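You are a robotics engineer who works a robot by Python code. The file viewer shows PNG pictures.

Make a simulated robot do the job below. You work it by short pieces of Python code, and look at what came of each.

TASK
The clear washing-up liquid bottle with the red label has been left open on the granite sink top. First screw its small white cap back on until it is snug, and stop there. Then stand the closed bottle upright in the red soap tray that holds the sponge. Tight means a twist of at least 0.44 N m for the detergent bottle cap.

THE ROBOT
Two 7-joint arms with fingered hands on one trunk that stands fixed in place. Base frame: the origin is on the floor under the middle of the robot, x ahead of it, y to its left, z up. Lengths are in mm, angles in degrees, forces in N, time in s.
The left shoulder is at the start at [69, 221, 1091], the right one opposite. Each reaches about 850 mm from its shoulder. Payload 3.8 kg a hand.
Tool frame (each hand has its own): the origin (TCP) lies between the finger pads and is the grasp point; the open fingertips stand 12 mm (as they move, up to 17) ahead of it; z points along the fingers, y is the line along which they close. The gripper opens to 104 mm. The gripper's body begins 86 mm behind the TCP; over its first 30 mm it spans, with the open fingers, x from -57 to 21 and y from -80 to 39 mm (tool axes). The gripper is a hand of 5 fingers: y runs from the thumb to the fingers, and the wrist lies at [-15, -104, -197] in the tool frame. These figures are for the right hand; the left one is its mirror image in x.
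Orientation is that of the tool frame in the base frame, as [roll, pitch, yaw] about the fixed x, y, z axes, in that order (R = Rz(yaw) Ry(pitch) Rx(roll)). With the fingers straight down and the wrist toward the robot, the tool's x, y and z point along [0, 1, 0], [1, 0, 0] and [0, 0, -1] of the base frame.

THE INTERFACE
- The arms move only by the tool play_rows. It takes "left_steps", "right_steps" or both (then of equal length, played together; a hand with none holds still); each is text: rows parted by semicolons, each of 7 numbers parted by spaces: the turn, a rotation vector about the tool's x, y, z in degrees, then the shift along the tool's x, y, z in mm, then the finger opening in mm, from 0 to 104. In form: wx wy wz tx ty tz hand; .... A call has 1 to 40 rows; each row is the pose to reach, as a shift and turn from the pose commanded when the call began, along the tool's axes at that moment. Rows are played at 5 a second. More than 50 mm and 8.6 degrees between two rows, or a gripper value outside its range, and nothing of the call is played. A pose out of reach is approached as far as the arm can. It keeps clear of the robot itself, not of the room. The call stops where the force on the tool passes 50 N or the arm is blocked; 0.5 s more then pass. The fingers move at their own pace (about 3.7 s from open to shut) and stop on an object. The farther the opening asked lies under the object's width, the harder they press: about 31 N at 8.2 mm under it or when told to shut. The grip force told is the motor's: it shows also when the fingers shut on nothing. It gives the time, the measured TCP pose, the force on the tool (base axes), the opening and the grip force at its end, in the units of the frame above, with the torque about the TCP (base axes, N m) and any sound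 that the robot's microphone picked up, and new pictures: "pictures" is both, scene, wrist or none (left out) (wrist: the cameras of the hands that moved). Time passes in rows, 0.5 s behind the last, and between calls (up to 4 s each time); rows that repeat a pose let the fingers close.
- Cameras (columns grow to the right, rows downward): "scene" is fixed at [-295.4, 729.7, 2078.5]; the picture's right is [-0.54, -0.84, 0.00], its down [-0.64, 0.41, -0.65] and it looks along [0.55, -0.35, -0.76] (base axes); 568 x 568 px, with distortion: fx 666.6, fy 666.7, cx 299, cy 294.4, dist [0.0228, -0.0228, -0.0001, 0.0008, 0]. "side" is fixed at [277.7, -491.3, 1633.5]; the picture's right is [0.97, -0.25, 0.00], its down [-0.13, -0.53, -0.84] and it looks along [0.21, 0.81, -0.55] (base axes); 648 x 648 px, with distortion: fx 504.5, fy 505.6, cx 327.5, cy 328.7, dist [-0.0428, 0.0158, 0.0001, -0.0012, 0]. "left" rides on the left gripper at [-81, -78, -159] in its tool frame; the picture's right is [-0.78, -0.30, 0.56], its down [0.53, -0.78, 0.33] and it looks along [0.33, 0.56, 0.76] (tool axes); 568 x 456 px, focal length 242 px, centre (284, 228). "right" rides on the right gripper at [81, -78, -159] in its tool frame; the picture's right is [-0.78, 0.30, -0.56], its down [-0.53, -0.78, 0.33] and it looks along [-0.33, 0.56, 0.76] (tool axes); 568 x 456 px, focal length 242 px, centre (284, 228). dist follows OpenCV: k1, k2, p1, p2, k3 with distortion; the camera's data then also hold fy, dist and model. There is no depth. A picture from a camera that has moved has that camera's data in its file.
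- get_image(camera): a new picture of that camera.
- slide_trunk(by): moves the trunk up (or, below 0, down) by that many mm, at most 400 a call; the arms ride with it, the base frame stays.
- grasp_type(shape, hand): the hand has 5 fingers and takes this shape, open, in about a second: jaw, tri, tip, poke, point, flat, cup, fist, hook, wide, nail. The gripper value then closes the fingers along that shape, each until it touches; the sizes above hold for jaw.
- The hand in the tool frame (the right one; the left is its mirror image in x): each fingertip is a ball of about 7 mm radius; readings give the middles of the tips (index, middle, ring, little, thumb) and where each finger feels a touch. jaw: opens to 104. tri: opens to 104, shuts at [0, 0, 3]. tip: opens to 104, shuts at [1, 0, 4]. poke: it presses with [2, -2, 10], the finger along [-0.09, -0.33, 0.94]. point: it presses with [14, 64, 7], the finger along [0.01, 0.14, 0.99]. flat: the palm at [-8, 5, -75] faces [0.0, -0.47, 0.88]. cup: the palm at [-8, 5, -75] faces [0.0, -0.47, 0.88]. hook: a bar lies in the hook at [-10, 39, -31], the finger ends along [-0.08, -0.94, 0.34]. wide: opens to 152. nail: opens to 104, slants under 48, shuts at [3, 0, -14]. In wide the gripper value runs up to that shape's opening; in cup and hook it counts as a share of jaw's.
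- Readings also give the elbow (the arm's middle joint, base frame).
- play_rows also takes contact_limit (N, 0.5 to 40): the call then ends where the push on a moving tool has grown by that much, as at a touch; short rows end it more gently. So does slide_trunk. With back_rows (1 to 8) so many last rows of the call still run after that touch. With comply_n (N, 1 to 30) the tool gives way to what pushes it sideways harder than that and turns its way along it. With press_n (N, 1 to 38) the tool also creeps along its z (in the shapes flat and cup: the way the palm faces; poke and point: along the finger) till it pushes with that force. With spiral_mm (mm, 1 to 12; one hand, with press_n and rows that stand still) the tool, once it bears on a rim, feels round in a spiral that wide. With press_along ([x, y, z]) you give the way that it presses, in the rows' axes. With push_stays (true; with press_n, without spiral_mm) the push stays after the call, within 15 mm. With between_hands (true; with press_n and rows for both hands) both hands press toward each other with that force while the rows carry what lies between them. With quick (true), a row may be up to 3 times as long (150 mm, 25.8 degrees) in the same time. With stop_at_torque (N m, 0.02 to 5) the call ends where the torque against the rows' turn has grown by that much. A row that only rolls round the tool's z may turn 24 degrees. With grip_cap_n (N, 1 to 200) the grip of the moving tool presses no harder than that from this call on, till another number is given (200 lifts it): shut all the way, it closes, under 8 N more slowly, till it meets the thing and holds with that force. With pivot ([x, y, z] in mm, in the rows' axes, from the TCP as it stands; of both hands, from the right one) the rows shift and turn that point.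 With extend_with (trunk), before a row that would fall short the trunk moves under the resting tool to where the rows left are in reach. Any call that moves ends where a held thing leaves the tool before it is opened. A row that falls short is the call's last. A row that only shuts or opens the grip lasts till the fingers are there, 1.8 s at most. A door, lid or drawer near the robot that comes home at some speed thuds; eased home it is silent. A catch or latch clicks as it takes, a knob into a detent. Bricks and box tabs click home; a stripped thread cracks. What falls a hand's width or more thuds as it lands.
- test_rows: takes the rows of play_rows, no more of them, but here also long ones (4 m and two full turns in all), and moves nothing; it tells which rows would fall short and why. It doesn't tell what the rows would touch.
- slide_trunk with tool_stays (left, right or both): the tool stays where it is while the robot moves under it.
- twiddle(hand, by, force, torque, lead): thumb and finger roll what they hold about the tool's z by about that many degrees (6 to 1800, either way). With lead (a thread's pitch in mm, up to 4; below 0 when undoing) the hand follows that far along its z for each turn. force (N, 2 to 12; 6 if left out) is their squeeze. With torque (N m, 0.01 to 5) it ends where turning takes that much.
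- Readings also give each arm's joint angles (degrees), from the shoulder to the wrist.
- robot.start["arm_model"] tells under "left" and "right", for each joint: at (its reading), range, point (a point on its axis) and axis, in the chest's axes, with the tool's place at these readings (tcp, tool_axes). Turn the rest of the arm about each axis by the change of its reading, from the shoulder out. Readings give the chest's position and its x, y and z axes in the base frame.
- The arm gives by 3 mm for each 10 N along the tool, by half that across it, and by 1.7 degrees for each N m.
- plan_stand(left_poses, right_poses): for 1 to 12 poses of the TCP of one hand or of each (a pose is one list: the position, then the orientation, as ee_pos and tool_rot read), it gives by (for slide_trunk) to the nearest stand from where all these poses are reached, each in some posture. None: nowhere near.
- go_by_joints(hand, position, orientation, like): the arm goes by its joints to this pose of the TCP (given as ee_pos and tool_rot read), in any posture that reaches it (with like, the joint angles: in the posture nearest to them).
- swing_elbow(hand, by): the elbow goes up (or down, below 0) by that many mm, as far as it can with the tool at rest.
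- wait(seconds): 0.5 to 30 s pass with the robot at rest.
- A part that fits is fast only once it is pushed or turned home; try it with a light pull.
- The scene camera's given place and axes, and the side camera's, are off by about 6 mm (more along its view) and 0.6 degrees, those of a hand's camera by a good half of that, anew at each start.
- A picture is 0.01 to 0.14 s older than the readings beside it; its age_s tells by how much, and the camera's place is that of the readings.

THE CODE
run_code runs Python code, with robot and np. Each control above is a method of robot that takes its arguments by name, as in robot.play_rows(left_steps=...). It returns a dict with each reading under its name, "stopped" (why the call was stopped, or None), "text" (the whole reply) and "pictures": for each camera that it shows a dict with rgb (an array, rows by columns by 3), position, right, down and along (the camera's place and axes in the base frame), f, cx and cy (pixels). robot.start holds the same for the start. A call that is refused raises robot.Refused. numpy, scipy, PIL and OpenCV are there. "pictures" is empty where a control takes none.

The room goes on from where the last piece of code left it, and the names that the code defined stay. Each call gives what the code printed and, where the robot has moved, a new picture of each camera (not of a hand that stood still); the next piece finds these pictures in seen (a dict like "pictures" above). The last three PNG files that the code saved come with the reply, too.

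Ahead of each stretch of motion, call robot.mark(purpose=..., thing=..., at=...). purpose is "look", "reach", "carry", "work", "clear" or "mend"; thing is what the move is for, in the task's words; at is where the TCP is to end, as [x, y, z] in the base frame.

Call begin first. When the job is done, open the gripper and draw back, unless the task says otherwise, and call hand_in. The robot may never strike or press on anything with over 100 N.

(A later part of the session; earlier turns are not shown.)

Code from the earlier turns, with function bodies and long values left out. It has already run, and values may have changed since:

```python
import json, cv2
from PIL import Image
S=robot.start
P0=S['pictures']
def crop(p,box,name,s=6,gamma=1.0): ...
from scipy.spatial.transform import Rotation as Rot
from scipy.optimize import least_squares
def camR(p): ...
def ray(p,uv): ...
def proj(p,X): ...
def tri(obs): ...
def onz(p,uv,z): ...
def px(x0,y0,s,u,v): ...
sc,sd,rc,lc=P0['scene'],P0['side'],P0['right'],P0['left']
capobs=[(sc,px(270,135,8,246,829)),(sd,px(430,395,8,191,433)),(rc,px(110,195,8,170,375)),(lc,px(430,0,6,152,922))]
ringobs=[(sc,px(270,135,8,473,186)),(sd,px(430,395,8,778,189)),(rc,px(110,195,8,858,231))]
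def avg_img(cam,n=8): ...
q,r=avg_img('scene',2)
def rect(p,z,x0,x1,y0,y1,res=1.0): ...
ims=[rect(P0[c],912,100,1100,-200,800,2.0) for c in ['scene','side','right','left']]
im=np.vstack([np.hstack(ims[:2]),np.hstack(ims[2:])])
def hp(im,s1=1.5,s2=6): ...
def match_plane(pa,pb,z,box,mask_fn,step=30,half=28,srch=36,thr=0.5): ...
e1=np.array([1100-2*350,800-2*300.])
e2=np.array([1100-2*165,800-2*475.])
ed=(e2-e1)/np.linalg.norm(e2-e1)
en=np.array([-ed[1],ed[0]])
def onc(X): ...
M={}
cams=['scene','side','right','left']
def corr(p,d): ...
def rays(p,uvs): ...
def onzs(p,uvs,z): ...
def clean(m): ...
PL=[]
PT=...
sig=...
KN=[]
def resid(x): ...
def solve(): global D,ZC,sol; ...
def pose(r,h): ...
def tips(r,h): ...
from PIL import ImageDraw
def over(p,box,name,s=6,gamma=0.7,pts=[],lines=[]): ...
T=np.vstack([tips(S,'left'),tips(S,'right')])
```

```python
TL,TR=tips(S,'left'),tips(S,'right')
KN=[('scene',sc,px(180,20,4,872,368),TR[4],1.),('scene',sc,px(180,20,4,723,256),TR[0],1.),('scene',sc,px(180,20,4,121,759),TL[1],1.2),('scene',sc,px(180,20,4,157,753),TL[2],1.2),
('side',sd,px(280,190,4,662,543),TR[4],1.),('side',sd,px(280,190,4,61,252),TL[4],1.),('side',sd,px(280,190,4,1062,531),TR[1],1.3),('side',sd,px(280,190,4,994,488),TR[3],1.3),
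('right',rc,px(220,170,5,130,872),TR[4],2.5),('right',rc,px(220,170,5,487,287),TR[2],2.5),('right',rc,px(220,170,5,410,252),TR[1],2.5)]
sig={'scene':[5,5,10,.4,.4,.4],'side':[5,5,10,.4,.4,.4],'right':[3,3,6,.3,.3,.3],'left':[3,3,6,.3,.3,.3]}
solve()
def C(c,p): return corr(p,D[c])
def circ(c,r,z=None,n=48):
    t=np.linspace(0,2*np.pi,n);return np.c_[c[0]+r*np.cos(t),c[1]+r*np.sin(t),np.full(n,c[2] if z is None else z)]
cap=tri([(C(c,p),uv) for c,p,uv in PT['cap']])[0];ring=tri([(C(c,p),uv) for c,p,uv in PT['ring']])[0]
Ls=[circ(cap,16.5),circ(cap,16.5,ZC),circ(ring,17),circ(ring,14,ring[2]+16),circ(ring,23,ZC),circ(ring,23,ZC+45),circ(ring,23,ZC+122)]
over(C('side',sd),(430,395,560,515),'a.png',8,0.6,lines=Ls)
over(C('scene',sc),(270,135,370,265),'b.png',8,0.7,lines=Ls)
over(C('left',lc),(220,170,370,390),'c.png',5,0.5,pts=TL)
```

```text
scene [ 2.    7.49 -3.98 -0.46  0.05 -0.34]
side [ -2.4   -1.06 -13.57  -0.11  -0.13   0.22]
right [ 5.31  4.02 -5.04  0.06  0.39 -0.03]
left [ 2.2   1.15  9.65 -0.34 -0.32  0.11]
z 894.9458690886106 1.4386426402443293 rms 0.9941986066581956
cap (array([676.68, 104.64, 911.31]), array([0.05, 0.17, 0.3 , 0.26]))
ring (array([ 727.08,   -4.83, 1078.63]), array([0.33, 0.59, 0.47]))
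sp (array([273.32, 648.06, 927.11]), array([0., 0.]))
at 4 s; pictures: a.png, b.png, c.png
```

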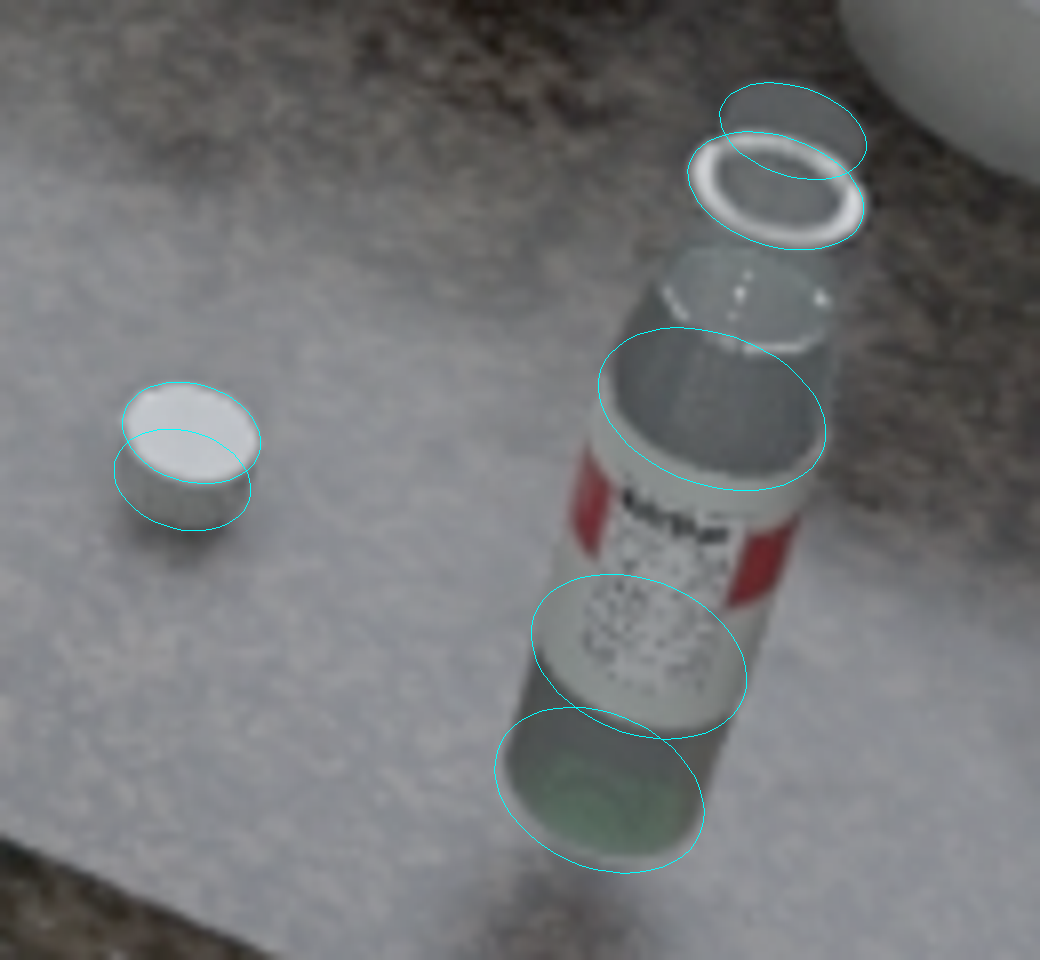

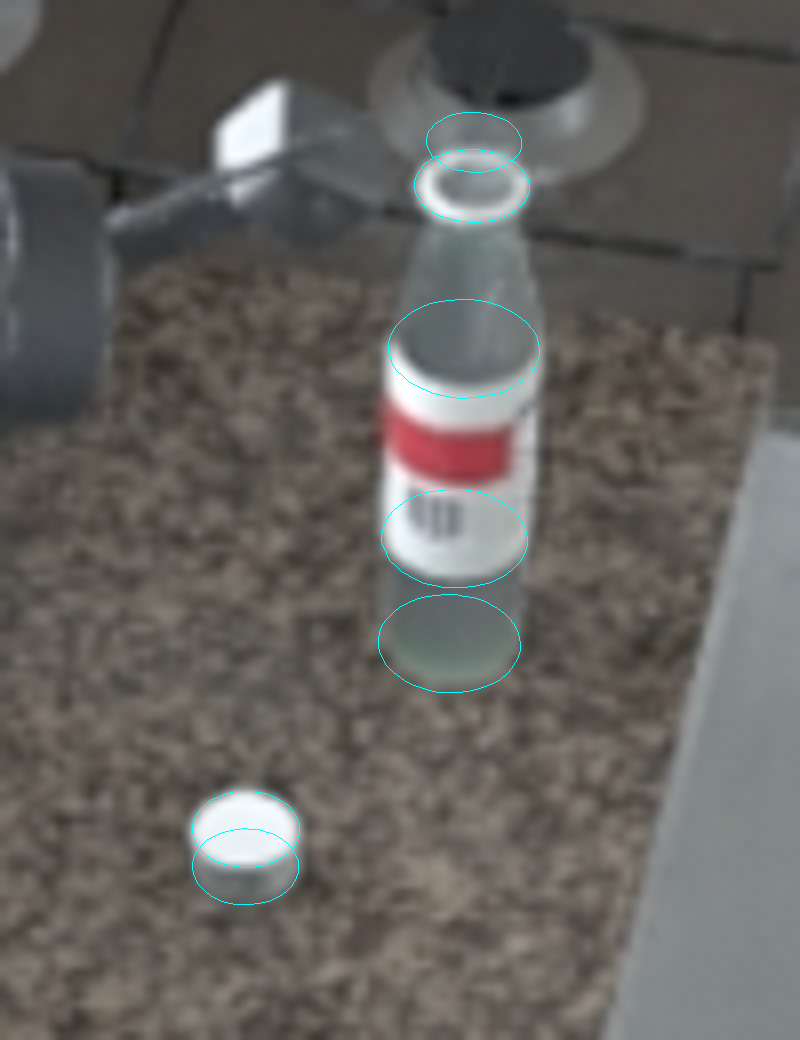

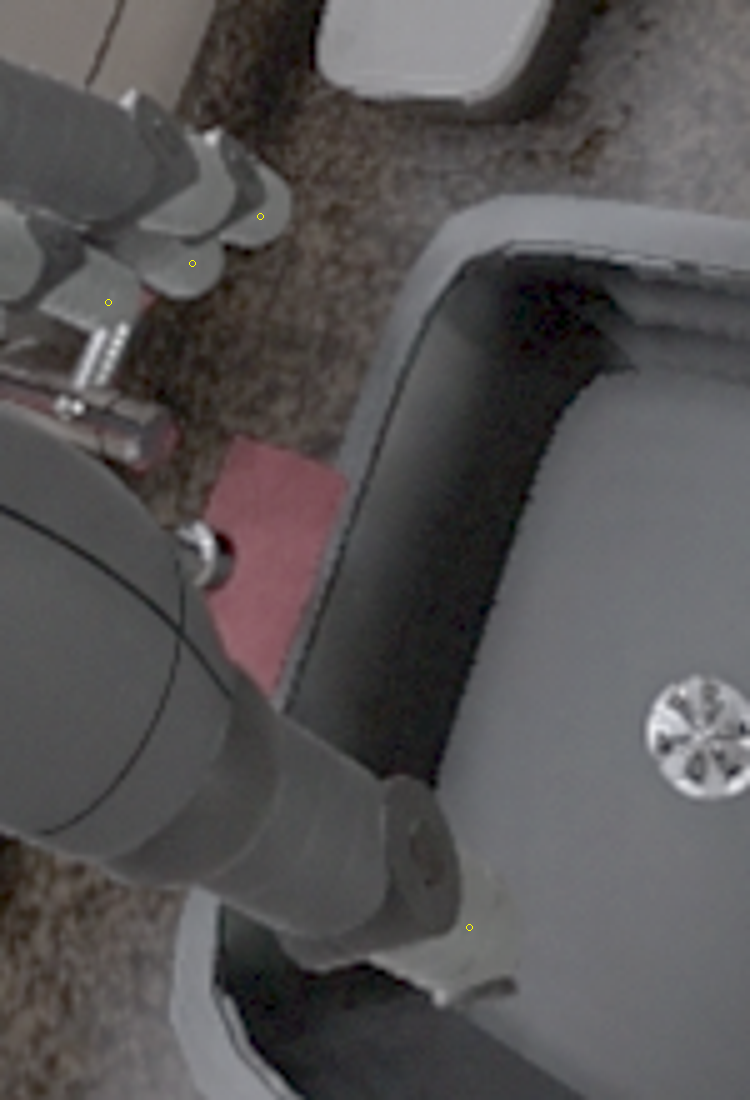

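```python
from scipy.spatial.transform import Slerp
def Rdown(yaw): return Rot.from_euler('xyz',[180,0,yaw],degrees=True).as_matrix()
def Rside(head,pitch=0):
    h=np.radians(head);z=np.array([np.cos(h),np.sin(h),0]);x=np.array([0,0,-1.]);y=np.cross(z,x)
    return np.c_[x,y,z]@Rot.from_euler('y',pitch,degrees=True).as_matrix()
def eul(R): return [float(a) for a in Rot.from_matrix(R).as_euler('xyz',degrees=True)]
def rowtxt(p0,R0,seq):
    out=[]
    for p,R,g in seq:
        w=Rot.from_matrix(R0.T@R).as_rotvec(degrees=True);t=R0.T@(np.array(p,float)-p0)
        out.append(' '.join('%.2f'%v for v in [*w,*t,g]))
    return '; '.join(out)
import warnings;warnings.filterwarnings('ignore')
pR,RR=pose(S,'right');pL,RL=pose(S,'left')
for yaw in (90,105,120,135):
    r=robot.test_rows(right_steps=rowtxt(pR,RR,[([676,105,980],Rdown(yaw),60),([676,105,908],Rdown(yaw),60),([690,80,1120],Rdown(yaw),60),([727,-5,1125],Rdown(yaw),60),([727,-5,1095],Rdown(yaw),60)]))
    print(yaw,r['text'])
for ys in [(110,),(90,120),(70,130),(60,140)]:
    r=robot.plan_stand(right_poses=[[676,105,908,180,0,118]]+[[727,-5,1120,180,0,115]]+[[727,-5,1095,180,0,y] for y in ys],left_poses=[[727,-5,1005]+eul(Rside(-65))])
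    print(ys,r['text'])
# tray
for nm,a,b in [('farL',(205,830),(355,172)),('farR',(295,160),(795,250)),('nearR',(680,160),(675,410)),('nearL',(620,830),(208,322))]:
    print(nm,tri([(C('scene',sc),px(130,400,8,*a)),(C('side',sd),px(160,290,8,*b))]))
```

```text
90 right hand would fall short: row 3, 4, 5 (row 3: the arm is stretched; short by 30.0 mm and 0.0 degrees; another posture of the arm reaches the last pose; with extend_with the robot looks for a place from which the rows are in reach)
right fingertips at the last pose, as now bent (base frame): [[786.0, 1.0, 1092.0], [787.0, -16.0, 1091.0], [787.0, -33.0, 1095.0], [785.0, -48.0, 1114.0], [669.0, -5.0, 1093.0]]
105 right hand would fall short: row 3, 4 (row 3: the arm is stretched; short by 12.0 mm and 0.0 degrees; another posture of the arm reaches the last pose; with extend_with the robot looks for a place from which the rows are in reach)
right fingertips at the last pose, as now bent (base frame): [[782.0, 16.0, 1092.0], [788.0, -1.0, 1091.0], [792.0, -17.0, 1095.0], [794.0, -32.0, 1114.0], [671.0, -20.0, 1093.0]]
120 right hand would fall short: row 3, 4, 5 (row 3: joint 7 at its end (1 is at the shoulder); short by 33.0 mm and 0.0 degrees; no clear posture reaches the last pose from here; it does with the tool turned by [7.0, -13.0, 0.0] degrees about the base axes; with extend_with the robot looks for a place from which the rows are in reach)
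right fingertips at the last pose, as now bent (base frame): [[775.0, 29.0, 1092.0], [784.0, 15.0, 1091.0], [793.0, 0.0, 1095.0], [799.0, -14.0, 1114.0], [677.0, -35.0, 1093.0]]
135 right hand would fall short: row 1, 2, 3, 4, 5 (row 1: joint 7 at its end (1 is at the shoulder); short by 38.0 mm and 5.0 degrees; no clear posture reaches the last pose from here; it does with the tool turned by [21.0, -21.0, 0.0] degrees about the base axes; with extend_with the robot looks for a place from which the rows are in reach)
right fingertips at the last pose, as now bent (base frame): [[765.0, 40.0, 1092.0], [777.0, 29.0, 1091.0], [789.0, 17.0, 1095.0], [799.0, 5.0, 1114.0], [686.0, -47.0, 1093.0]]
(110,) by: None
(90, 120) by: None
(70, 130) by: None
(60, 140) by: None
farL (array([231.99, 688.58, 945.83]), array([2.59, 2.59]))
farR (array([369.  , 601.69, 948.1 ]), array([0.36, 0.36]))
nearR (array([321.47, 523.65, 946.26]), array([0.54, 0.54]))
nearL (array([183.31, 611.39, 944.39]), array([1.66, 1.66]))
at 8 s; pictures: scene, side
```

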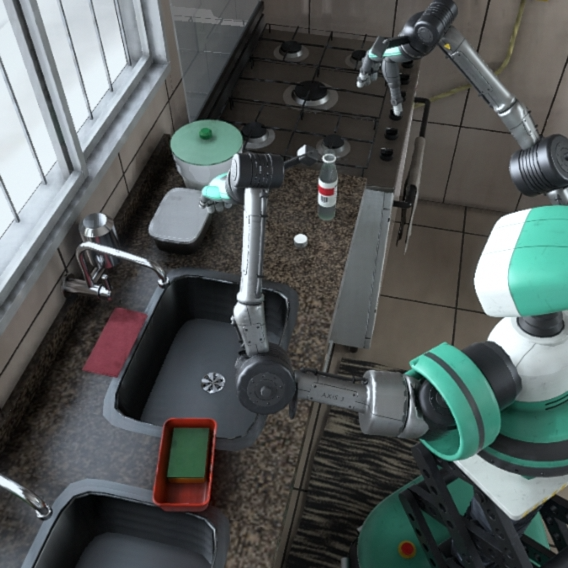

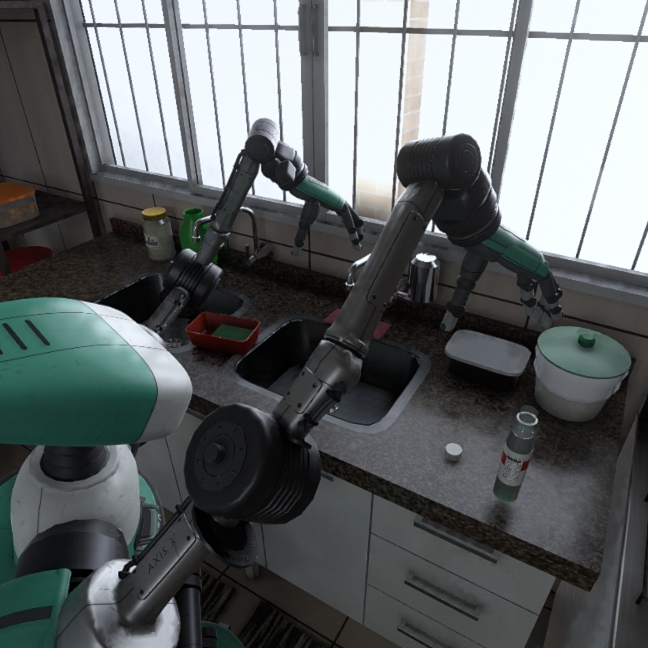

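```python
AM=S['arm_model']
CH=[np.array(S['chest position']),np.array(S['chest axes']).T]
def fk(h,q,ch=None):
    ch=ch or CH;m=AM[h];R=np.eye(3);t=np.zeros(3);pts=[]
    for i in range(7):
        a=np.array(m['axis'][i]);p=np.array(m['point'][i]);pts.append(R@p+t)
        Ri=Rot.from_rotvec(a/np.linalg.norm(a)*np.radians(q[i]-m['at'][i])).as_matrix()
        t=R@(p-Ri@p)+t;R=R@Ri
    P=R@np.array(m['tcp'])+t;Rt=R@np.array(m['tool_axes']).T
    return ch[1]@P+ch[0],ch[1]@Rt,np.array(pts)@ch[1].T+ch[0]
def ik(h,p,R,q0,ch=None,w=0.02):
    rg=np.array(AM[h]['range']);q0=np.clip(q0,rg[:,0]+.01,rg[:,1]-.01)
    def f(q):
        P,Rt,_=fk(h,q,ch);return np.r_[P-p,3*Rot.from_matrix(Rt@R.T).as_rotvec(degrees=True),w*(q-q0)]
    s=least_squares(f,q0,bounds=(rg[:,0],rg[:,1]));return s.x,np.linalg.norm(s.fun[:6])
qR=np.array(S['right_joint angles']);qL=np.array(S['left_joint angles'])
print(fk('right',qR)[2],fk('left',qL)[2])
for nm,kw in [('r bottle',dict(right_poses=[[727,-5,1095,180,0,105]])),('r above',dict(right_poses=[[727,-5,1125,180,0,105]])),('r both',dict(right_poses=[[676,105,908,180,0,105],[727,-5,1125,180,0,105],[727,-5,1095,180,0,70]])),('l',dict(left_poses=[[727,-5,1005]+eul(Rside(-65))])),('l2',dict(left_poses=[[727,-5,1005]+eul(Rside(-45))]))]:
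    print(nm,robot.plan_stand(**kw)['text'])
for hd in (-30,-50,-65,-80):
    r=robot.test_rows(left_steps=rowtxt(pL,RL,[(np.array([727,-5,1030])-Rside(hd)[:,2]*90,Rside(hd),100),([727,-5,1005],Rside(hd),100),([620,100,1005],Rside(hd),100),([235,630,1080],Rside(30),100),([235,630,1008],Rside(30),100)]))
    print(hd,r['text'])
ims=[rect(C(c,P0[c]),ZC,0,1000,-200,900,2.0) for c in ['scene','left']]
im=Image.fromarray((np.clip(np.hstack(ims)/255,0,1)**0.6*255).astype(np.uint8));d=ImageDraw.Draw(im)
for k in range(2):
  for x in range(0,1001,100):
    for y in range(-200,901,100):
        u,v=k*550+(900-y)/2,(1000-x)/2;d.ellipse([u-1,v-1,u+1,v+1],fill=(255,255,0))
        if x%200==0 and y%200==0:d.text((u+2,v),f'{x},{y}',fill=(255,255,0))
im.resize((1650,750)).save('a.png')
```

```text
[[  69.35 -153.28 1090.62]
 [  69.37 -222.28 1090.62]
 [ 135.77 -216.89 1147.53]
 [ 284.23 -176.02 1285.12]
 [ 361.75 -151.98 1357.98]
 [ 493.54  -48.   1504.89]
 [ 526.65  -47.98 1460.88]] [[  69.23  150.92 1090.59]
 [  69.2   219.92 1090.58]
 [ 114.13  293.81 1104.78]
 [ 230.12  454.61 1162.5 ]
 [ 287.93  444.1  1254.34]
 [ 379.85  367.49 1442.52]
 [ 412.97  367.45 1398.6 ]]
r bottle by: None
r above by: None
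r both by: None
l by: 0.0
l2 by: 0.0
-30 left hand would fall short: row 4, 5 (row 4: joint 4 at its end (1 is at the shoulder); short by 495.0 mm and 51.0 degrees; the last pose is in reach with the trunk moved by 50.0 mm; with extend_with the robot looks for a place from which the rows are in reach)
left fingertips at the last pose, as now bent (base frame): [[208.0, 680.0, 1016.0], [208.0, 682.0, 999.0], [204.0, 681.0, 982.0], [189.0, 668.0, 967.0], [265.0, 579.0, 1010.0]]
-50 left hand would fall short: row 4, 5 (row 4: joint 4 at its end (1 is at the shoulder); short by 508.0 mm and 69.0 degrees; the last pose is in reach with the trunk moved by 50.0 mm; with extend_with the robot looks for a place from which the rows are in reach)
left fingertips at the last pose, as now bent (base frame): [[208.0, 680.0, 1016.0], [208.0, 682.0, 999.0], [204.0, 681.0, 982.0], [189.0, 668.0, 967.0], [265.0, 579.0, 1010.0]]
-65 left hand would fall short: row 4, 5 (row 4: joint 4 at its end (1 is at the shoulder); short by 487.0 mm and 78.0 degrees; the last pose is in reach with the trunk moved by 50.0 mm; with extend_with the robot looks for a place from which the rows are in reach)
left fingertips at the last pose, as now bent (base frame): [[208.0, 680.0, 1016.0], [208.0, 682.0, 999.0], [204.0, 681.0, 982.0], [189.0, 668.0, 967.0], [265.0, 579.0, 1010.0]]
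-80 left hand would fall short: row 4, 5 (row 4: joint 4 at its end (1 is at the shoulder); short by 451.0 mm and 84.0 degrees; the last pose is in reach with the trunk moved by 50.0 mm; with extend_with the robot looks for a place from which the rows are in reach)
left fingertips at the last pose, as now bent (base frame): [[208.0, 680.0, 1016.0], [208.0, 682.0, 999.0], [204.0, 681.0, 982.0], [189.0, 668.0, 967.0], [265.0, 579.0, 1010.0]]
at 12 s; pictures: scene, side, a.png
```

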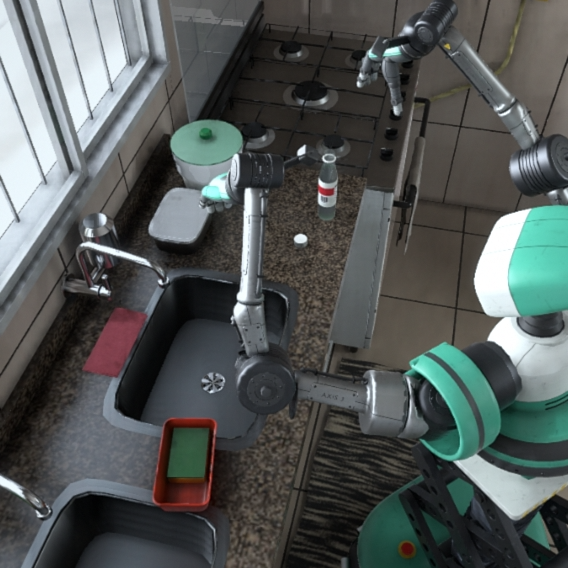

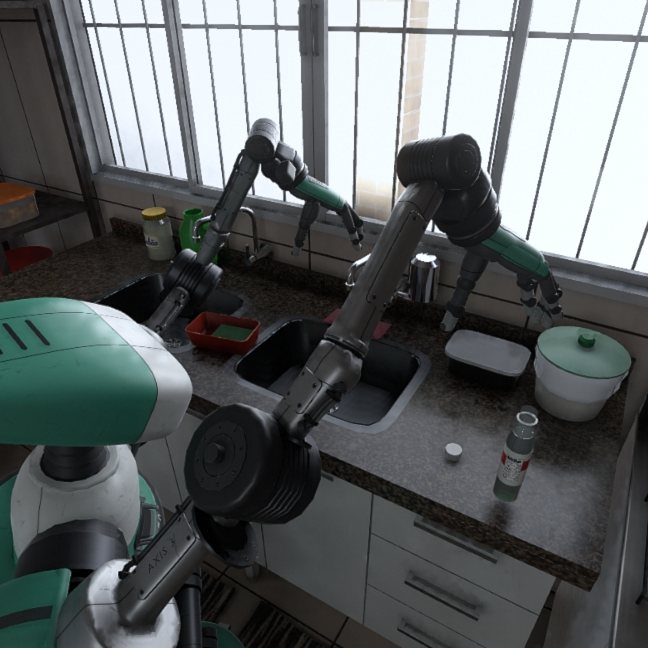

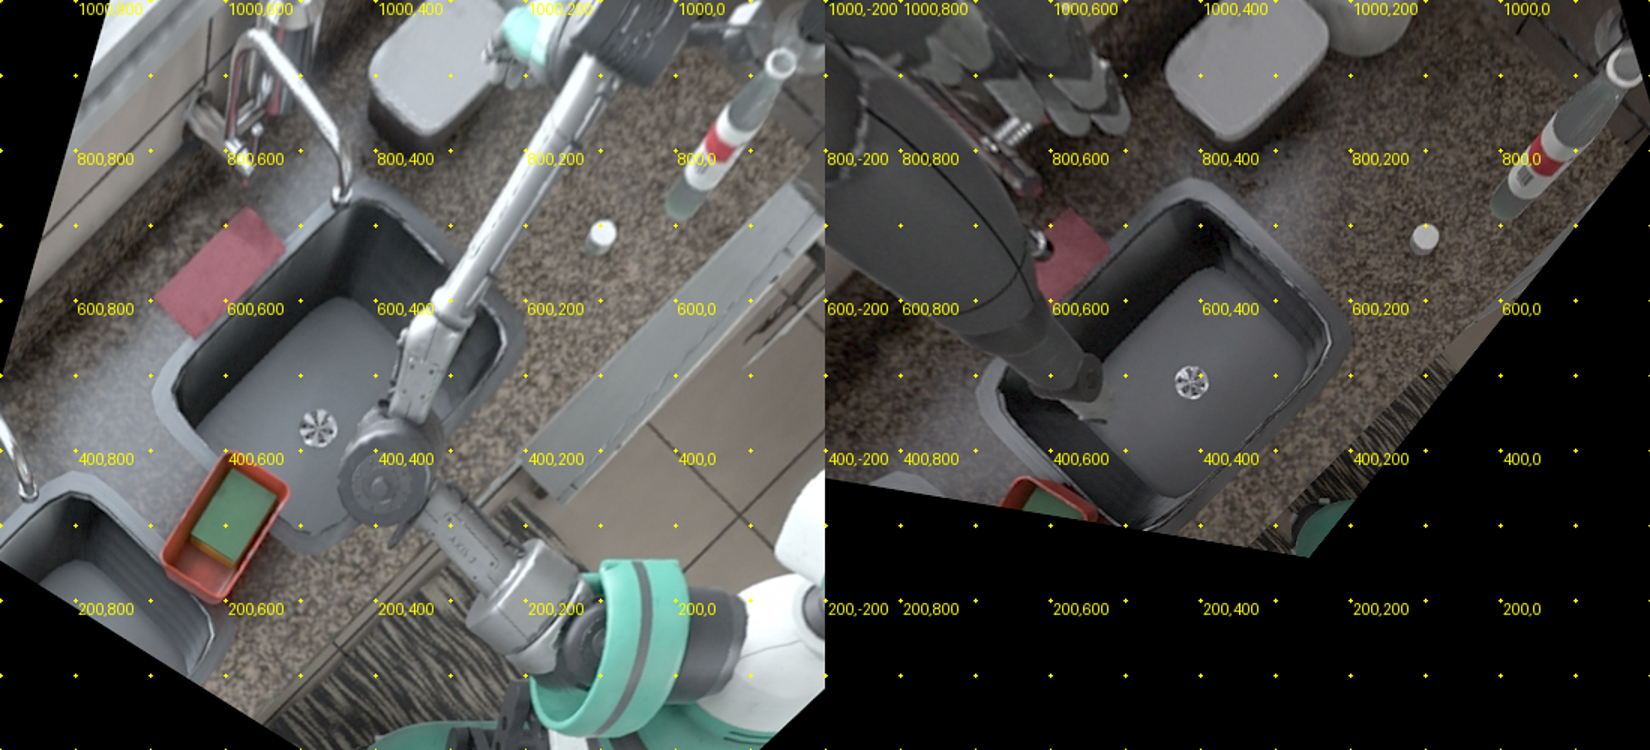

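```python
from scipy.interpolate import PchipInterpolator, CubicSpline
from scipy.spatial.transform import RotationSpline
CMD={'right':[pR.copy(),RR.copy(),104.],'left':[pL.copy(),RL.copy(),104.]}
LOG=[]
def ease(t): return 0.25*t+0.75*(3*t*t-2*t**3)
def bez(ctrl,s):
    c=[np.array(x,float) for x in ctrl]
    while len(c)>1: c=[a+(b-a)*s for a,b in zip(c,c[1:])]
    return c[0]
def curve(start,ctrl,R1,g1,n,rot_end=1.0,g_end=1.0):
    p0,R0,g0=start;sl=Slerp([0,1],Rot.from_matrix([R0,R1]));seq=[]
    for i in range(1,n+1):
        t=i/n;seq.append((bez([p0]+list(ctrl),ease(t)),sl(ease(min(1,t/rot_end))).as_matrix(),g0+(g1-g0)*min(1,t/g_end)))
    return seq
def stepsz(h,seq):
    s=[CMD[h]]+seq
    return max(np.linalg.norm(b[0]-a[0]) for a,b in zip(s,s[1:])),max(Rot.from_matrix(a[1].T@b[1]).magnitude()*57.3 for a,b in zip(s,s[1:]))
def kwrows(seqs): return {h+'_steps':rowtxt(CMD[h][0],CMD[h][1],s) for h,s in seqs.items()}
def test(**seqs):
    print({h:stepsz(h,s) for h,s in seqs.items()});r=robot.test_rows(**kwrows(seqs));print(r['text']);return 'short' not in r['text']
def play(seqs,**kw):
    global last
    r=robot.play_rows(**kwrows(seqs),**kw);last=r;LOG.append(r)
    for h,s in seqs.items():
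        if r['stopped']: p,R=pose(r,h);CMD[h]=[p,R,s[-1][2]]
        else: CMD[h]=[np.array(s[-1][0],float),s[-1][1],s[-1][2]]
    print(r['text']);return r
seq=curve(CMD['right'],[[620,90,1250],[668,104,1120],[674,104,965]],Rdown(105),56,16,rot_end=0.9,g_end=0.8)
if test(right=seq):
    robot.mark(purpose='reach',thing='small white cap',at=[676,105,912])
    r=robot.grasp_type(shape='tip',hand='right');print(r['right_fingertips'])
    r1=play({'right':seq},pictures='both')
```

```text
{'right': (np.float64(33.71767851157305), 1.419010627591953)}
every row is in reach
right fingertips at the last pose, as now bent (base frame): [[729.0, 125.0, 962.0], [734.0, 109.0, 961.0], [739.0, 92.0, 965.0], [741.0, 77.0, 984.0], [618.0, 89.0, 963.0]]
[[-0.1, 58.4, 2.0], [-8.9, -3.8, -44.4], [-25.1, -6.6, -53.0], [-35.6, -8.5, -54.7], [0.7, -59.2, 2.2]]
time: 21.3
left_ee_pos: [485.4, 354.5, 1244.2]
left_tool_rot: [179.9, 0.0, 90.0]
left_force: [-0.4, 0.0, -0.4]
left_wrist_torque: [0.04, 0.02, 0.02]
left_gripper_width: 103.4
left_grip_force: 0.1
left_shape: jaw
left_fingertips: [[-6.0, 58.2, 3.4], [10.6, 59.4, 4.0], [27.8, 60.0, -0.4], [43.0, 57.2, -18.5], [-0.4, -58.2, 2.0]]
left_joint angles: [119.4, 57.5, -47.0, 86.7, 76.9, -115.2, 22.4]
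left_elbow: [228.5, 456.2, 1162.0]
right_ee_pos: [675.6, 104.3, 965.7]
right_tool_rot: [179.9, -0.1, 104.8]
right_force: [-0.4, 1.0, 0.9]
right_wrist_torque: [0.01, -0.02, -0.01]
right_gripper_width: 54.9
right_grip_force: 0.0
right_shape: tip
right_fingertips: [[0.5, 34.5, 3.9], [-8.9, -4.2, -47.4], [-24.3, -7.5, -54.7], [-36.5, -8.1, -61.2], [-0.4, -36.3, 2.8]]
right_joint angles: [110.9, -2.3, -91.8, 50.1, -105.6, 65.2, -137.6]
right_elbow: [355.6, -181.4, 1134.3]
right joints allow a turn about the tool's z of: [40.0, -20.0]
trunk travel left (down, up): [-175.0, 282.0]
chest position: [30.4, -1.1, 1098.9]
chest axes: [[0.9784, 0.0, -0.2066], [0.0, 1.0, -0.0001], [0.2066, 0.0001, 0.9784]]
at 21 s; pictures: scene, right, side
```

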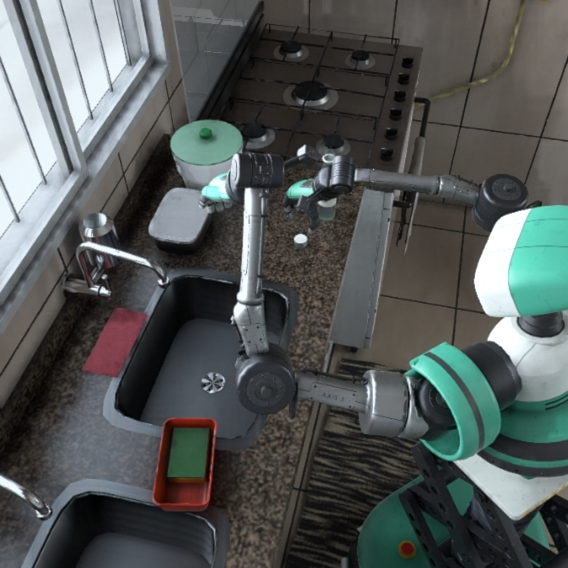

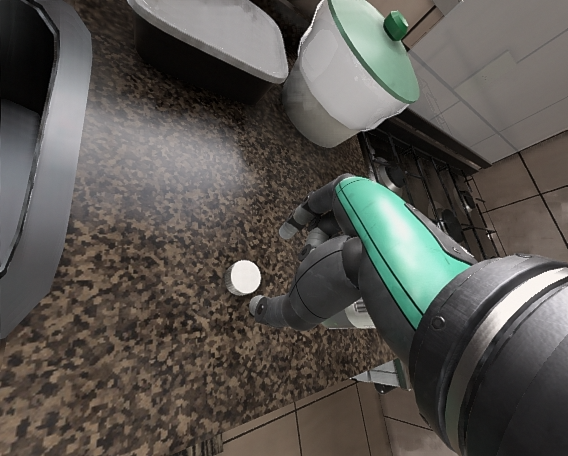

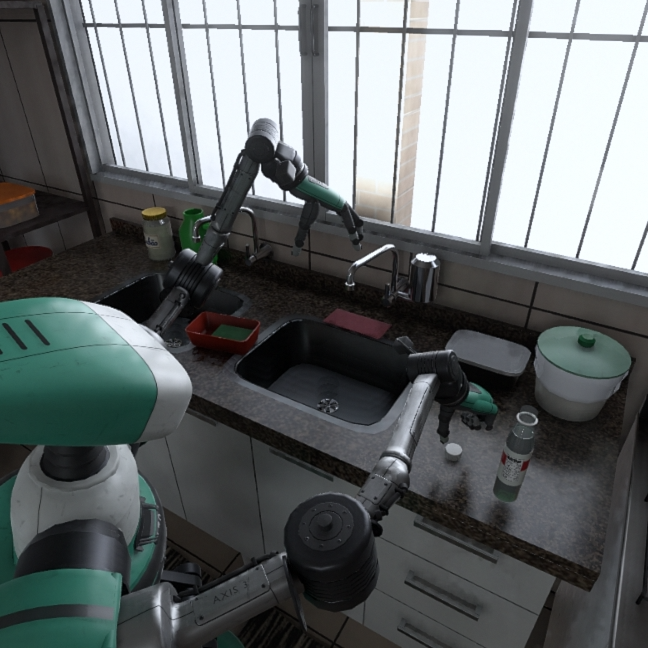

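```python
P1=dict(seen);print({k:v for k,v in P1['right'].items() if k!='rgb'})
T=tips(r1,'right')[[0,4]]
Ls=[circ(cap,16.5),circ(cap,16.5,ZC)]
over(C('right',P1['right']),(210,205,320,335),'a.png',8,0.7,pts=T,lines=Ls)
over(C('side',P1['side']),(420,395,510,475),'b.png',10,0.55,pts=T,lines=Ls)
over(C('scene',P1['scene']),(270,180,340,260),'c.png',10,0.7,pts=T,lines=Ls)
```

```text
{'position': array([ 578.4,  161.9, 1124.5]), 'right': array([ 0.48, -0.68,  0.55]), 'down': array([-0.62, -0.71, -0.33]), 'along': array([ 0.62, -0.18, -0.76]), 'f': 242.0, 'cx': 284.0, 'cy': 228.0, 'age_s': 0.031}
at 21 s; pictures: a.png, b.png, c.png
```

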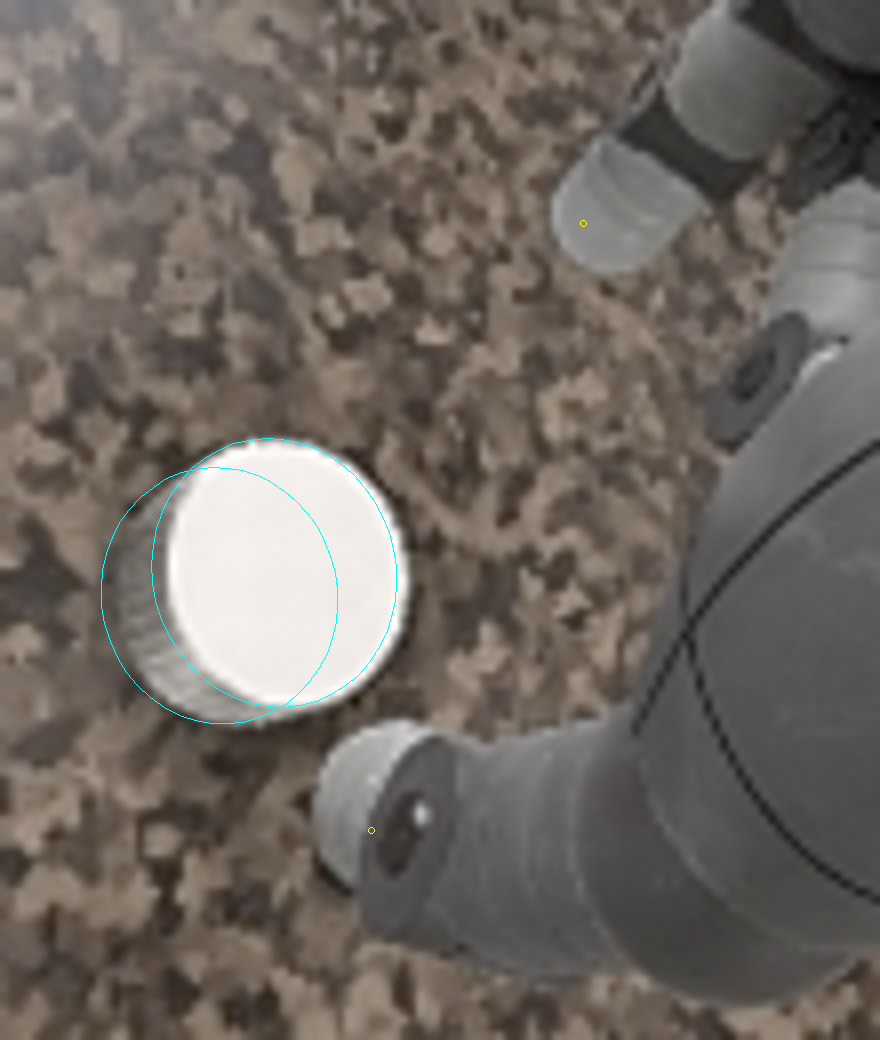

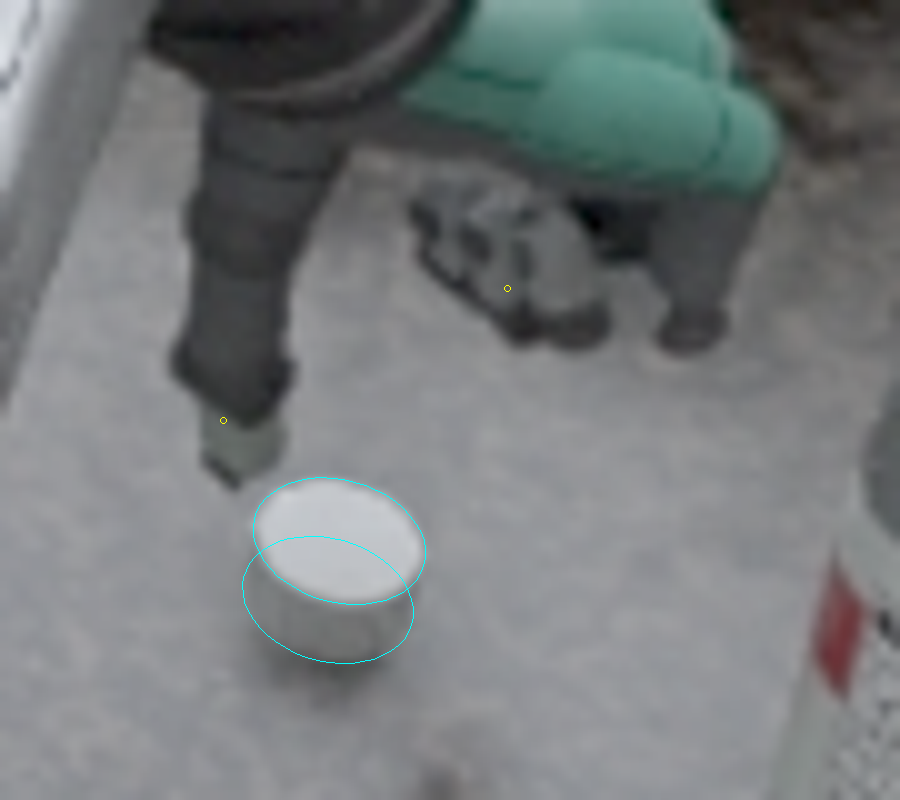

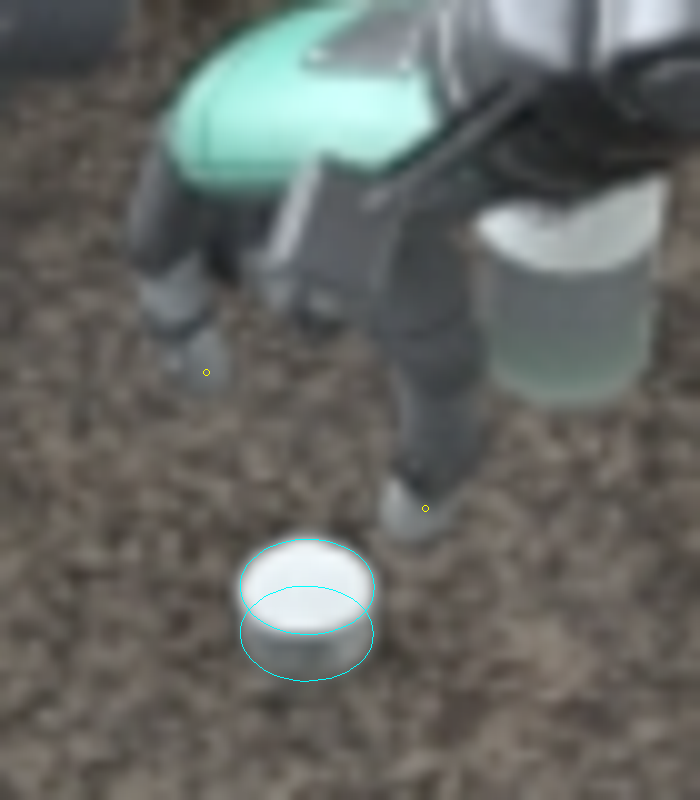

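```python
def addplane(ca,pa,cb,pb,box,mask=onc,**k):
    qa,qb=C(ca,pa),C(cb,pb)
    m=match_plane(qa,qb,ZC,box,mask,srch=12,**k)
    A,B=clean([x for x in m if x[2]>0.62]);print(ca,cb,len(A),(B-A).mean(0))
    PL.append((ca,pa,proj(qa,A),cb,pb,proj(qb,B)))
addplane('right',P1['right'],'left',lc,(400,1000,-200,400))
addplane('right',P1['right'],'right',rc,(400,1000,-200,400))
PT['cap'].append(('right',P1['right'],px(210,205,8,288,574)))
T1=tips(r1,'right')-np.array([0.8,0.3,0.4])
KN+=[('right',P1['right'],px(210,205,8,611,218),T1[0],1.5),('right',P1['right'],px(210,205,8,385,810),T1[4],2.),
('side',sd,px(420,395,10,243,440),T1[4],0.8),('scene',sc,px(270,180,10,416,508),T1[4],0.8),('scene',sc,px(270,180,10,200,365),T1[0],0.8)]
HP=[rc,lc,P1['right']]
def resid(x):
    D={c:x[6*i:6*i+6] for i,c in enumerate(cams)};z=x[24];r=[D[c]/sig[c] for c in cams]
    E={id(p):x[25+6*i:31+6*i] for i,p in enumerate(HP)}
    r+=[e/np.array([.6,.6,.6,.07,.07,.07]) for e in E.values()]
    cc=lambda c,p:corr(p,D[c]+E.get(id(p),0))
    for a,pa,ua,b,pb,ub in PL:
        r.append(((onzs(cc(a,pa),ua,z)-onzs(cc(b,pb),ub,z))[:,:2]/0.4).ravel())
    for k,obs in PT.items():
        o=[(cc(c,p),uv) for c,p,uv in obs];X,_=tri(o)
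        for p,uv in o: r.append((proj(p,X)[0]-uv)/0.3)
    for c,p,uv,X,s in KN: r.append((proj(cc(c,p),X)[0]-uv)/s/1.5)
    return np.concatenate(r)
def solve():
    global D,ZC,sol,E
    sol=least_squares(resid,np.r_[np.zeros(24),900.,np.zeros(6*len(HP))])
    D={c:sol.x[6*i:6*i+6] for i,c in enumerate(cams)};ZC=sol.x[24];E={id(p):sol.x[25+6*i:31+6*i] for i,p in enumerate(HP)}
    Cv=np.linalg.inv(sol.jac.T@sol.jac)
    for c in cams: print(c,D[c])
    for e in E.values(): print('  e',e)
    print('z',ZC,np.sqrt(Cv[24,24]),'rms',np.sqrt(np.mean(sol.fun**2)))
    for k,obs in PT.items(): print(k,tri([(C(c,p),uv) for c,p,uv in obs]))
    print([(c,(proj(C(c,p),X)[0]-uv).round(1).tolist()) for c,p,uv,X,s in KN])
def C(c,p): return corr(p,D[c]+E.get(id(p),0))
solve()
```

```text
right left 58 [-2.54  0.77  0.  ]
right right 53 [-2.55  0.85  0.  ]
scene [ 2.77  3.97  6.4  -0.51  0.07 -0.37]
side [-1.96 -0.66 -6.15 -0.06 -0.16  0.2 ]
right [ 4.6   4.53 -3.43  0.01  0.19 -0.03]
left [ 3.41  0.19  9.53 -0.37 -0.3   0.12]
  e [ 0.39  0.02 -0.54  0.04  0.05 -0.02]
  e [ 0.14  0.01  0.1  -0.02 -0.02  0.01]
  e [-0.2   0.17  0.51 -0.04 -0.04  0.01]
z 899.0961174855611 1.1554906887853094 rms 0.6781642284258248
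cap (array([674.07, 104.95, 915.21]), array([0.1 , 0.14, 0.27, 0.36, 0.48]))
ring (array([ 724.21,   -3.66, 1080.96]), array([0.17, 0.28, 0.25]))
sp (array([274.67, 643.21, 930.8 ]), array([0., 0.]))
[('scene', [0.7, 0.9]), ('scene', [0.8, 1.1]), ('scene', [9.0, -0.5]), ('scene', [-8.8, 2.4]), ('side', [-1.4, -1.0]), ('side', [0.0, -0.1]), ('side', [-11.6, -4.9]), ('side', [24.0, 3.1]), ('right', [-2.2, -0.4]), ('right', [-0.9, 0.9]), ('right', [-1.9, 0.6]), ('right', [-1.9, 0.6]), ('right', [-0.3, 3.3]), ('side', [-1.4, -0.3]), ('scene', [0.8, 0.8]), ('scene', [0.4, 1.4])]
at 21 s; pictures: none, as the robot has not moved
```

```python
KN=[k for i,k in enumerate(KN) if i not in (2,3,6,7)]
KN+=[('left',lc,px(220,170,5,252,207),TL[0],2.),('left',lc,px(220,170,5,186,260),TL[1],2.)]
solve()
```

```text
scene [ 1.39  4.08  9.57 -0.52  0.12 -0.31]
side [-4.37 -1.17 -2.58 -0.04 -0.09  0.24]
right [ 3.26  4.78 -4.77 -0.05  0.2   0.02]
left [ 3.15  1.29  9.48 -0.33 -0.27  0.18]
  e [ 0.08  0.18 -0.11  0.03  0.04 -0.02]
  e [ 0.13  0.05  0.09 -0.02 -0.01  0.01]
  e [ 0.05  0.01  0.06 -0.03 -0.03  0.02]
z 900.6441530692166 1.3078823556290677 rms 0.4126886206441266
cap (array([671.91, 105.98, 916.7 ]), array([0.1 , 0.15, 0.28, 0.36, 0.47]))
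ring (array([ 721.75,   -2.32, 1081.82]), array([0.17, 0.18, 0.2 ]))
sp (array([274.76, 642.85, 932.18]), array([0., 0.]))
[('scene', [0.8, 0.2]), ('scene', [0.7, 0.4]), ('side', [0.6, -0.5]), ('side', [0.5, -0.0]), ('right', [0.6, -2.0]), ('right', [0.7, 0.1]), ('right', [-0.2, -0.1]), ('right', [-0.7, 0.2]), ('right', [1.4, 2.1]), ('side', [-0.2, 0.4]), ('scene', [0.7, 0.5]), ('scene', [0.3, 1.1]), ('left', [0.3, 1.7]), ('left', [-0.1, 0.4])]
at 21 s; pictures: none, as the robot has not moved
```

```python
def hold(h,g,n): return [(CMD[h][0].copy(),CMD[h][1],g)]*n
def brief(r,h):
    print('t',r['time'],'stopped',r['stopped'])
    for k,v in r.items():
        if k.startswith(h) or (k not in('text','pictures','time','stopped','chest axes') and not k.startswith(('left','right'))): print(' ',k,v)
def play(seqs,**kw):
    global last
    r=robot.play_rows(**kwrows(seqs),**kw);last=r;LOG.append(r)
    for h,s in seqs.items():
        if r['stopped']: p,R=pose(r,h);CMD[h]=[p,R,s[-1][2]]
        else: CMD[h]=[np.array(s[-1][0],float),s[-1][1],s[-1][2]]
        brief(r,h)
    return r
robot.mark(purpose='reach',thing='small white cap',at=[672,106,913])
seq=curve(CMD['right'],[[672,106,945],[672,106,913]],Rdown(105),46,6)
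r=play({'right':seq},contact_limit=4)
if not r['stopped']:
    r2=play({'right':hold('right',20,3)},grip_cap_n=15,pictures='both')
```

```text
t 24.0 stopped None
  right_ee_pos [673.2, 106.0, 913.2]
  right_tool_rot [-180.0, -0.2, 104.7]
  right_force [0.2, -0.1, 0.6]
  right_wrist_torque [-0.01, 0.0, 0.01]
  right_gripper_width 46.6
  right_grip_force 0.1
  right_shape tip
  right_fingertips [[-0.4, 29.9, 4.1], [-9.6, -3.2, -47.4], [-24.3, -7.5, -54.7], [-36.5, -7.8, -61.3], [-1.1, -30.8, 2.8]]
  right_joint angles [106.8, -1.5, -94.8, 52.8, -108.8, 61.2, -133.8]
  right_elbow [358.6, -187.2, 1114.3]
  right joints allow a turn about the tool's z of [40.0, -20.0]
  trunk travel left (down, up) [-175.0, 282.0]
  chest position [30.4, -1.1, 1098.9]
t 25.8 stopped None
  right_ee_pos [673.2, 106.0, 912.9]
  right_tool_rot [-180.0, -0.1, 104.7]
  right_force [-0.1, -0.2, 0.1]
  right_mean force [-0.23, 0.11, 0.01]
  right_wrist_torque [0.0, 0.01, -0.01]
  right_gripper_width 27.7
  right_grip_force 15.0
  right_shape tip
  right_fingertips [[0.9, 20.4, 3.8], [-9.5, -2.6, -57.4], [-23.9, -7.4, -63.9], [-35.9, -6.9, -68.8], [0.4, -20.1, 4.0]]
  right_touch [[1.0, 16.2, 4.2], None, None, None, [-0.4, -15.2, 3.3]]
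  right_joint angles [106.7, -1.6, -94.8, 52.7, -108.8, 61.2, -133.8]
  right_elbow [358.6, -187.2, 1114.3]
  right joints allow a turn about the tool's z of [40.0, -20.0]
  trunk travel left (down, up) [-175.0, 282.0]
  chest position [30.4, -1.1, 1098.9]
at 26 s; pictures: scene, right, side
```

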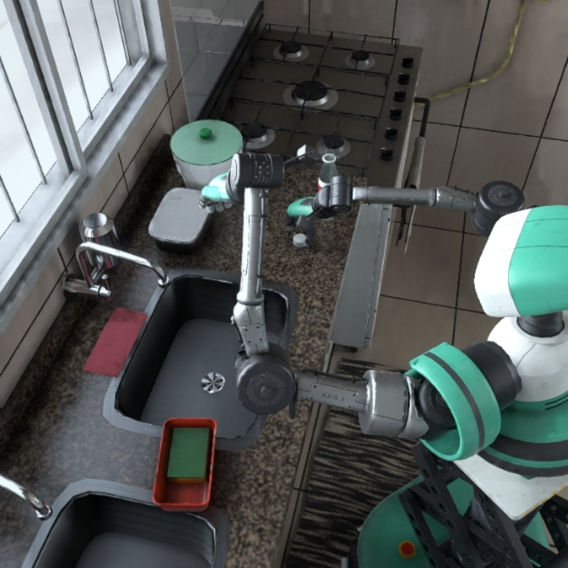

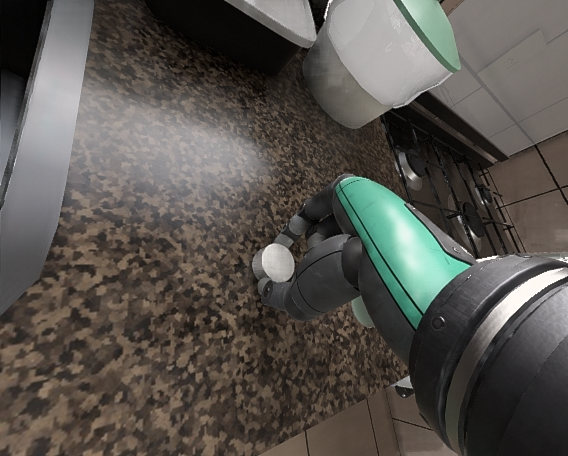

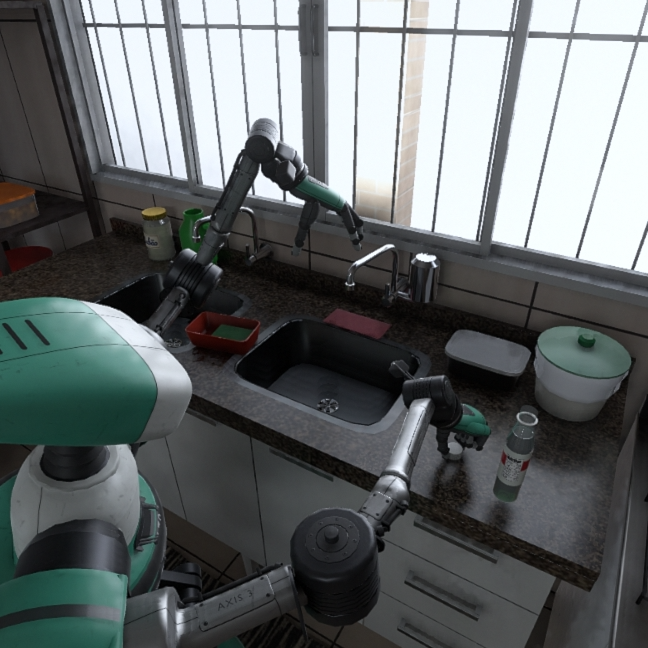

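```python
P2=dict(seen)
cap=tri([(C(c,p),uv) for c,p,uv in PT['cap']])[0];ring=tri([(C(c,p),uv) for c,p,uv in PT['ring']])[0]
T=tips(r2,'right')[[0,4]]
Ls=[circ(cap,16),circ(cap,16,ZC)]
over(C('right',P2['right']),(235,220,315,315),'a.png',10,0.7,pts=T,lines=Ls)
# bottle profile
Ls=[circ(ring,16.5),circ(ring,13.5,ring[2]+16)]+[circ(ring,23.5,ZC+h) for h in (0,50,100,125,140)]
over(C('left',lc),(460,0,550,130),'b.png',8,0.6,lines=Ls)
Ls=[np.array([ring+[0,0,h-181]+s*23.5*np.array([0.74,-0.67,0]) for h in (0,140)]) for s in(1,-1)]+[np.array([ring+[0,0,h-181]+s*30*np.array([0.74,-0.67,0]) for s in (1,-1)]) for h in (100,120,140,160)]
over(C('side',sd),(480,395,560,515),'c.png',8,0.55,lines=Ls)
# tray
q=C('scene',sc)
for nm,uv,z in [('sp1',(299,615),932),('sp2',(592,618),932),('sp3',(636,226),932),('sp4',(350,222),932),('spb1',(305,660),907),('spb2',(590,665),907),('rimnear1',(260,838),950),('rimnear2',(560,838),950),('rimL',(195,720),950),('rimL2',(262,240),950),('rimR',(645,720),950),('rimR2',(684,240),950),('rimfar',(480,147),950),('botnear',(430,893),903),('floorL',(292,720),906),('floorR',(600,740),906)]:
    print(nm,onz(q,px(130,400,8,*uv),z))
for nm,a,b in [('farL',(205,830),(355,172)),('farR',(295,160),(795,250)),('nearR',(680,160),(675,410)),('nearL',(620,830),(208,322))]:
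    print(nm,tri([(C('scene',sc),px(130,400,8,*a)),(C('side',sd),px(160,290,8,*b))]))
print('tap',tri([(C('scene',sc),(163,281)),(C('side',sd),(350,285))]),tri([(C('scene',sc),(44,512)),(C('side',sd),(198,238))]))
```

```text
sp1 [274.85 642.83 932.  ]
sp2 [239.01 587.19 932.  ]
sp3 [321.93 533.35 932.  ]
sp4 [359.05 590.44 932.  ]
spb1 [276.62 644.47 907.  ]
spb2 [240.73 589.71 907.  ]
rimnear1 [223.65 672.97 950.  ]
rimnear2 [189.16 618.17 950.  ]
rimL [255.67 673.8  950.  ]
rimL2 [355.36 612.   950.  ]
rimR [203.16 590.35 950.  ]
rimR2 [302.96 528.6  950.  ]
rimfar [350.44 558.06 950.  ]
botnear [213.54 643.91 903.  ]
floorL [265.51 653.04 906.  ]
floorR [223.9  595.84 906.  ]
farL (array([234.02, 682.92, 950.64]), array([2.53, 2.53]))
farR (array([369.13, 596.94, 952.94]), array([0.32, 0.32]))
nearR (array([322.17, 519.89, 951.07]), array([0.51, 0.51]))
nearL (array([185.92, 606.71, 949.16]), array([1.64, 1.64]))
tap (array([ 573.96,  488.33, 1085.56]), array([0.44, 0.44])) (array([ 243.59,  834.56, 1093.59]), array([2.11, 2.11]))
at 26 s; pictures: a.png, b.png, c.png
```

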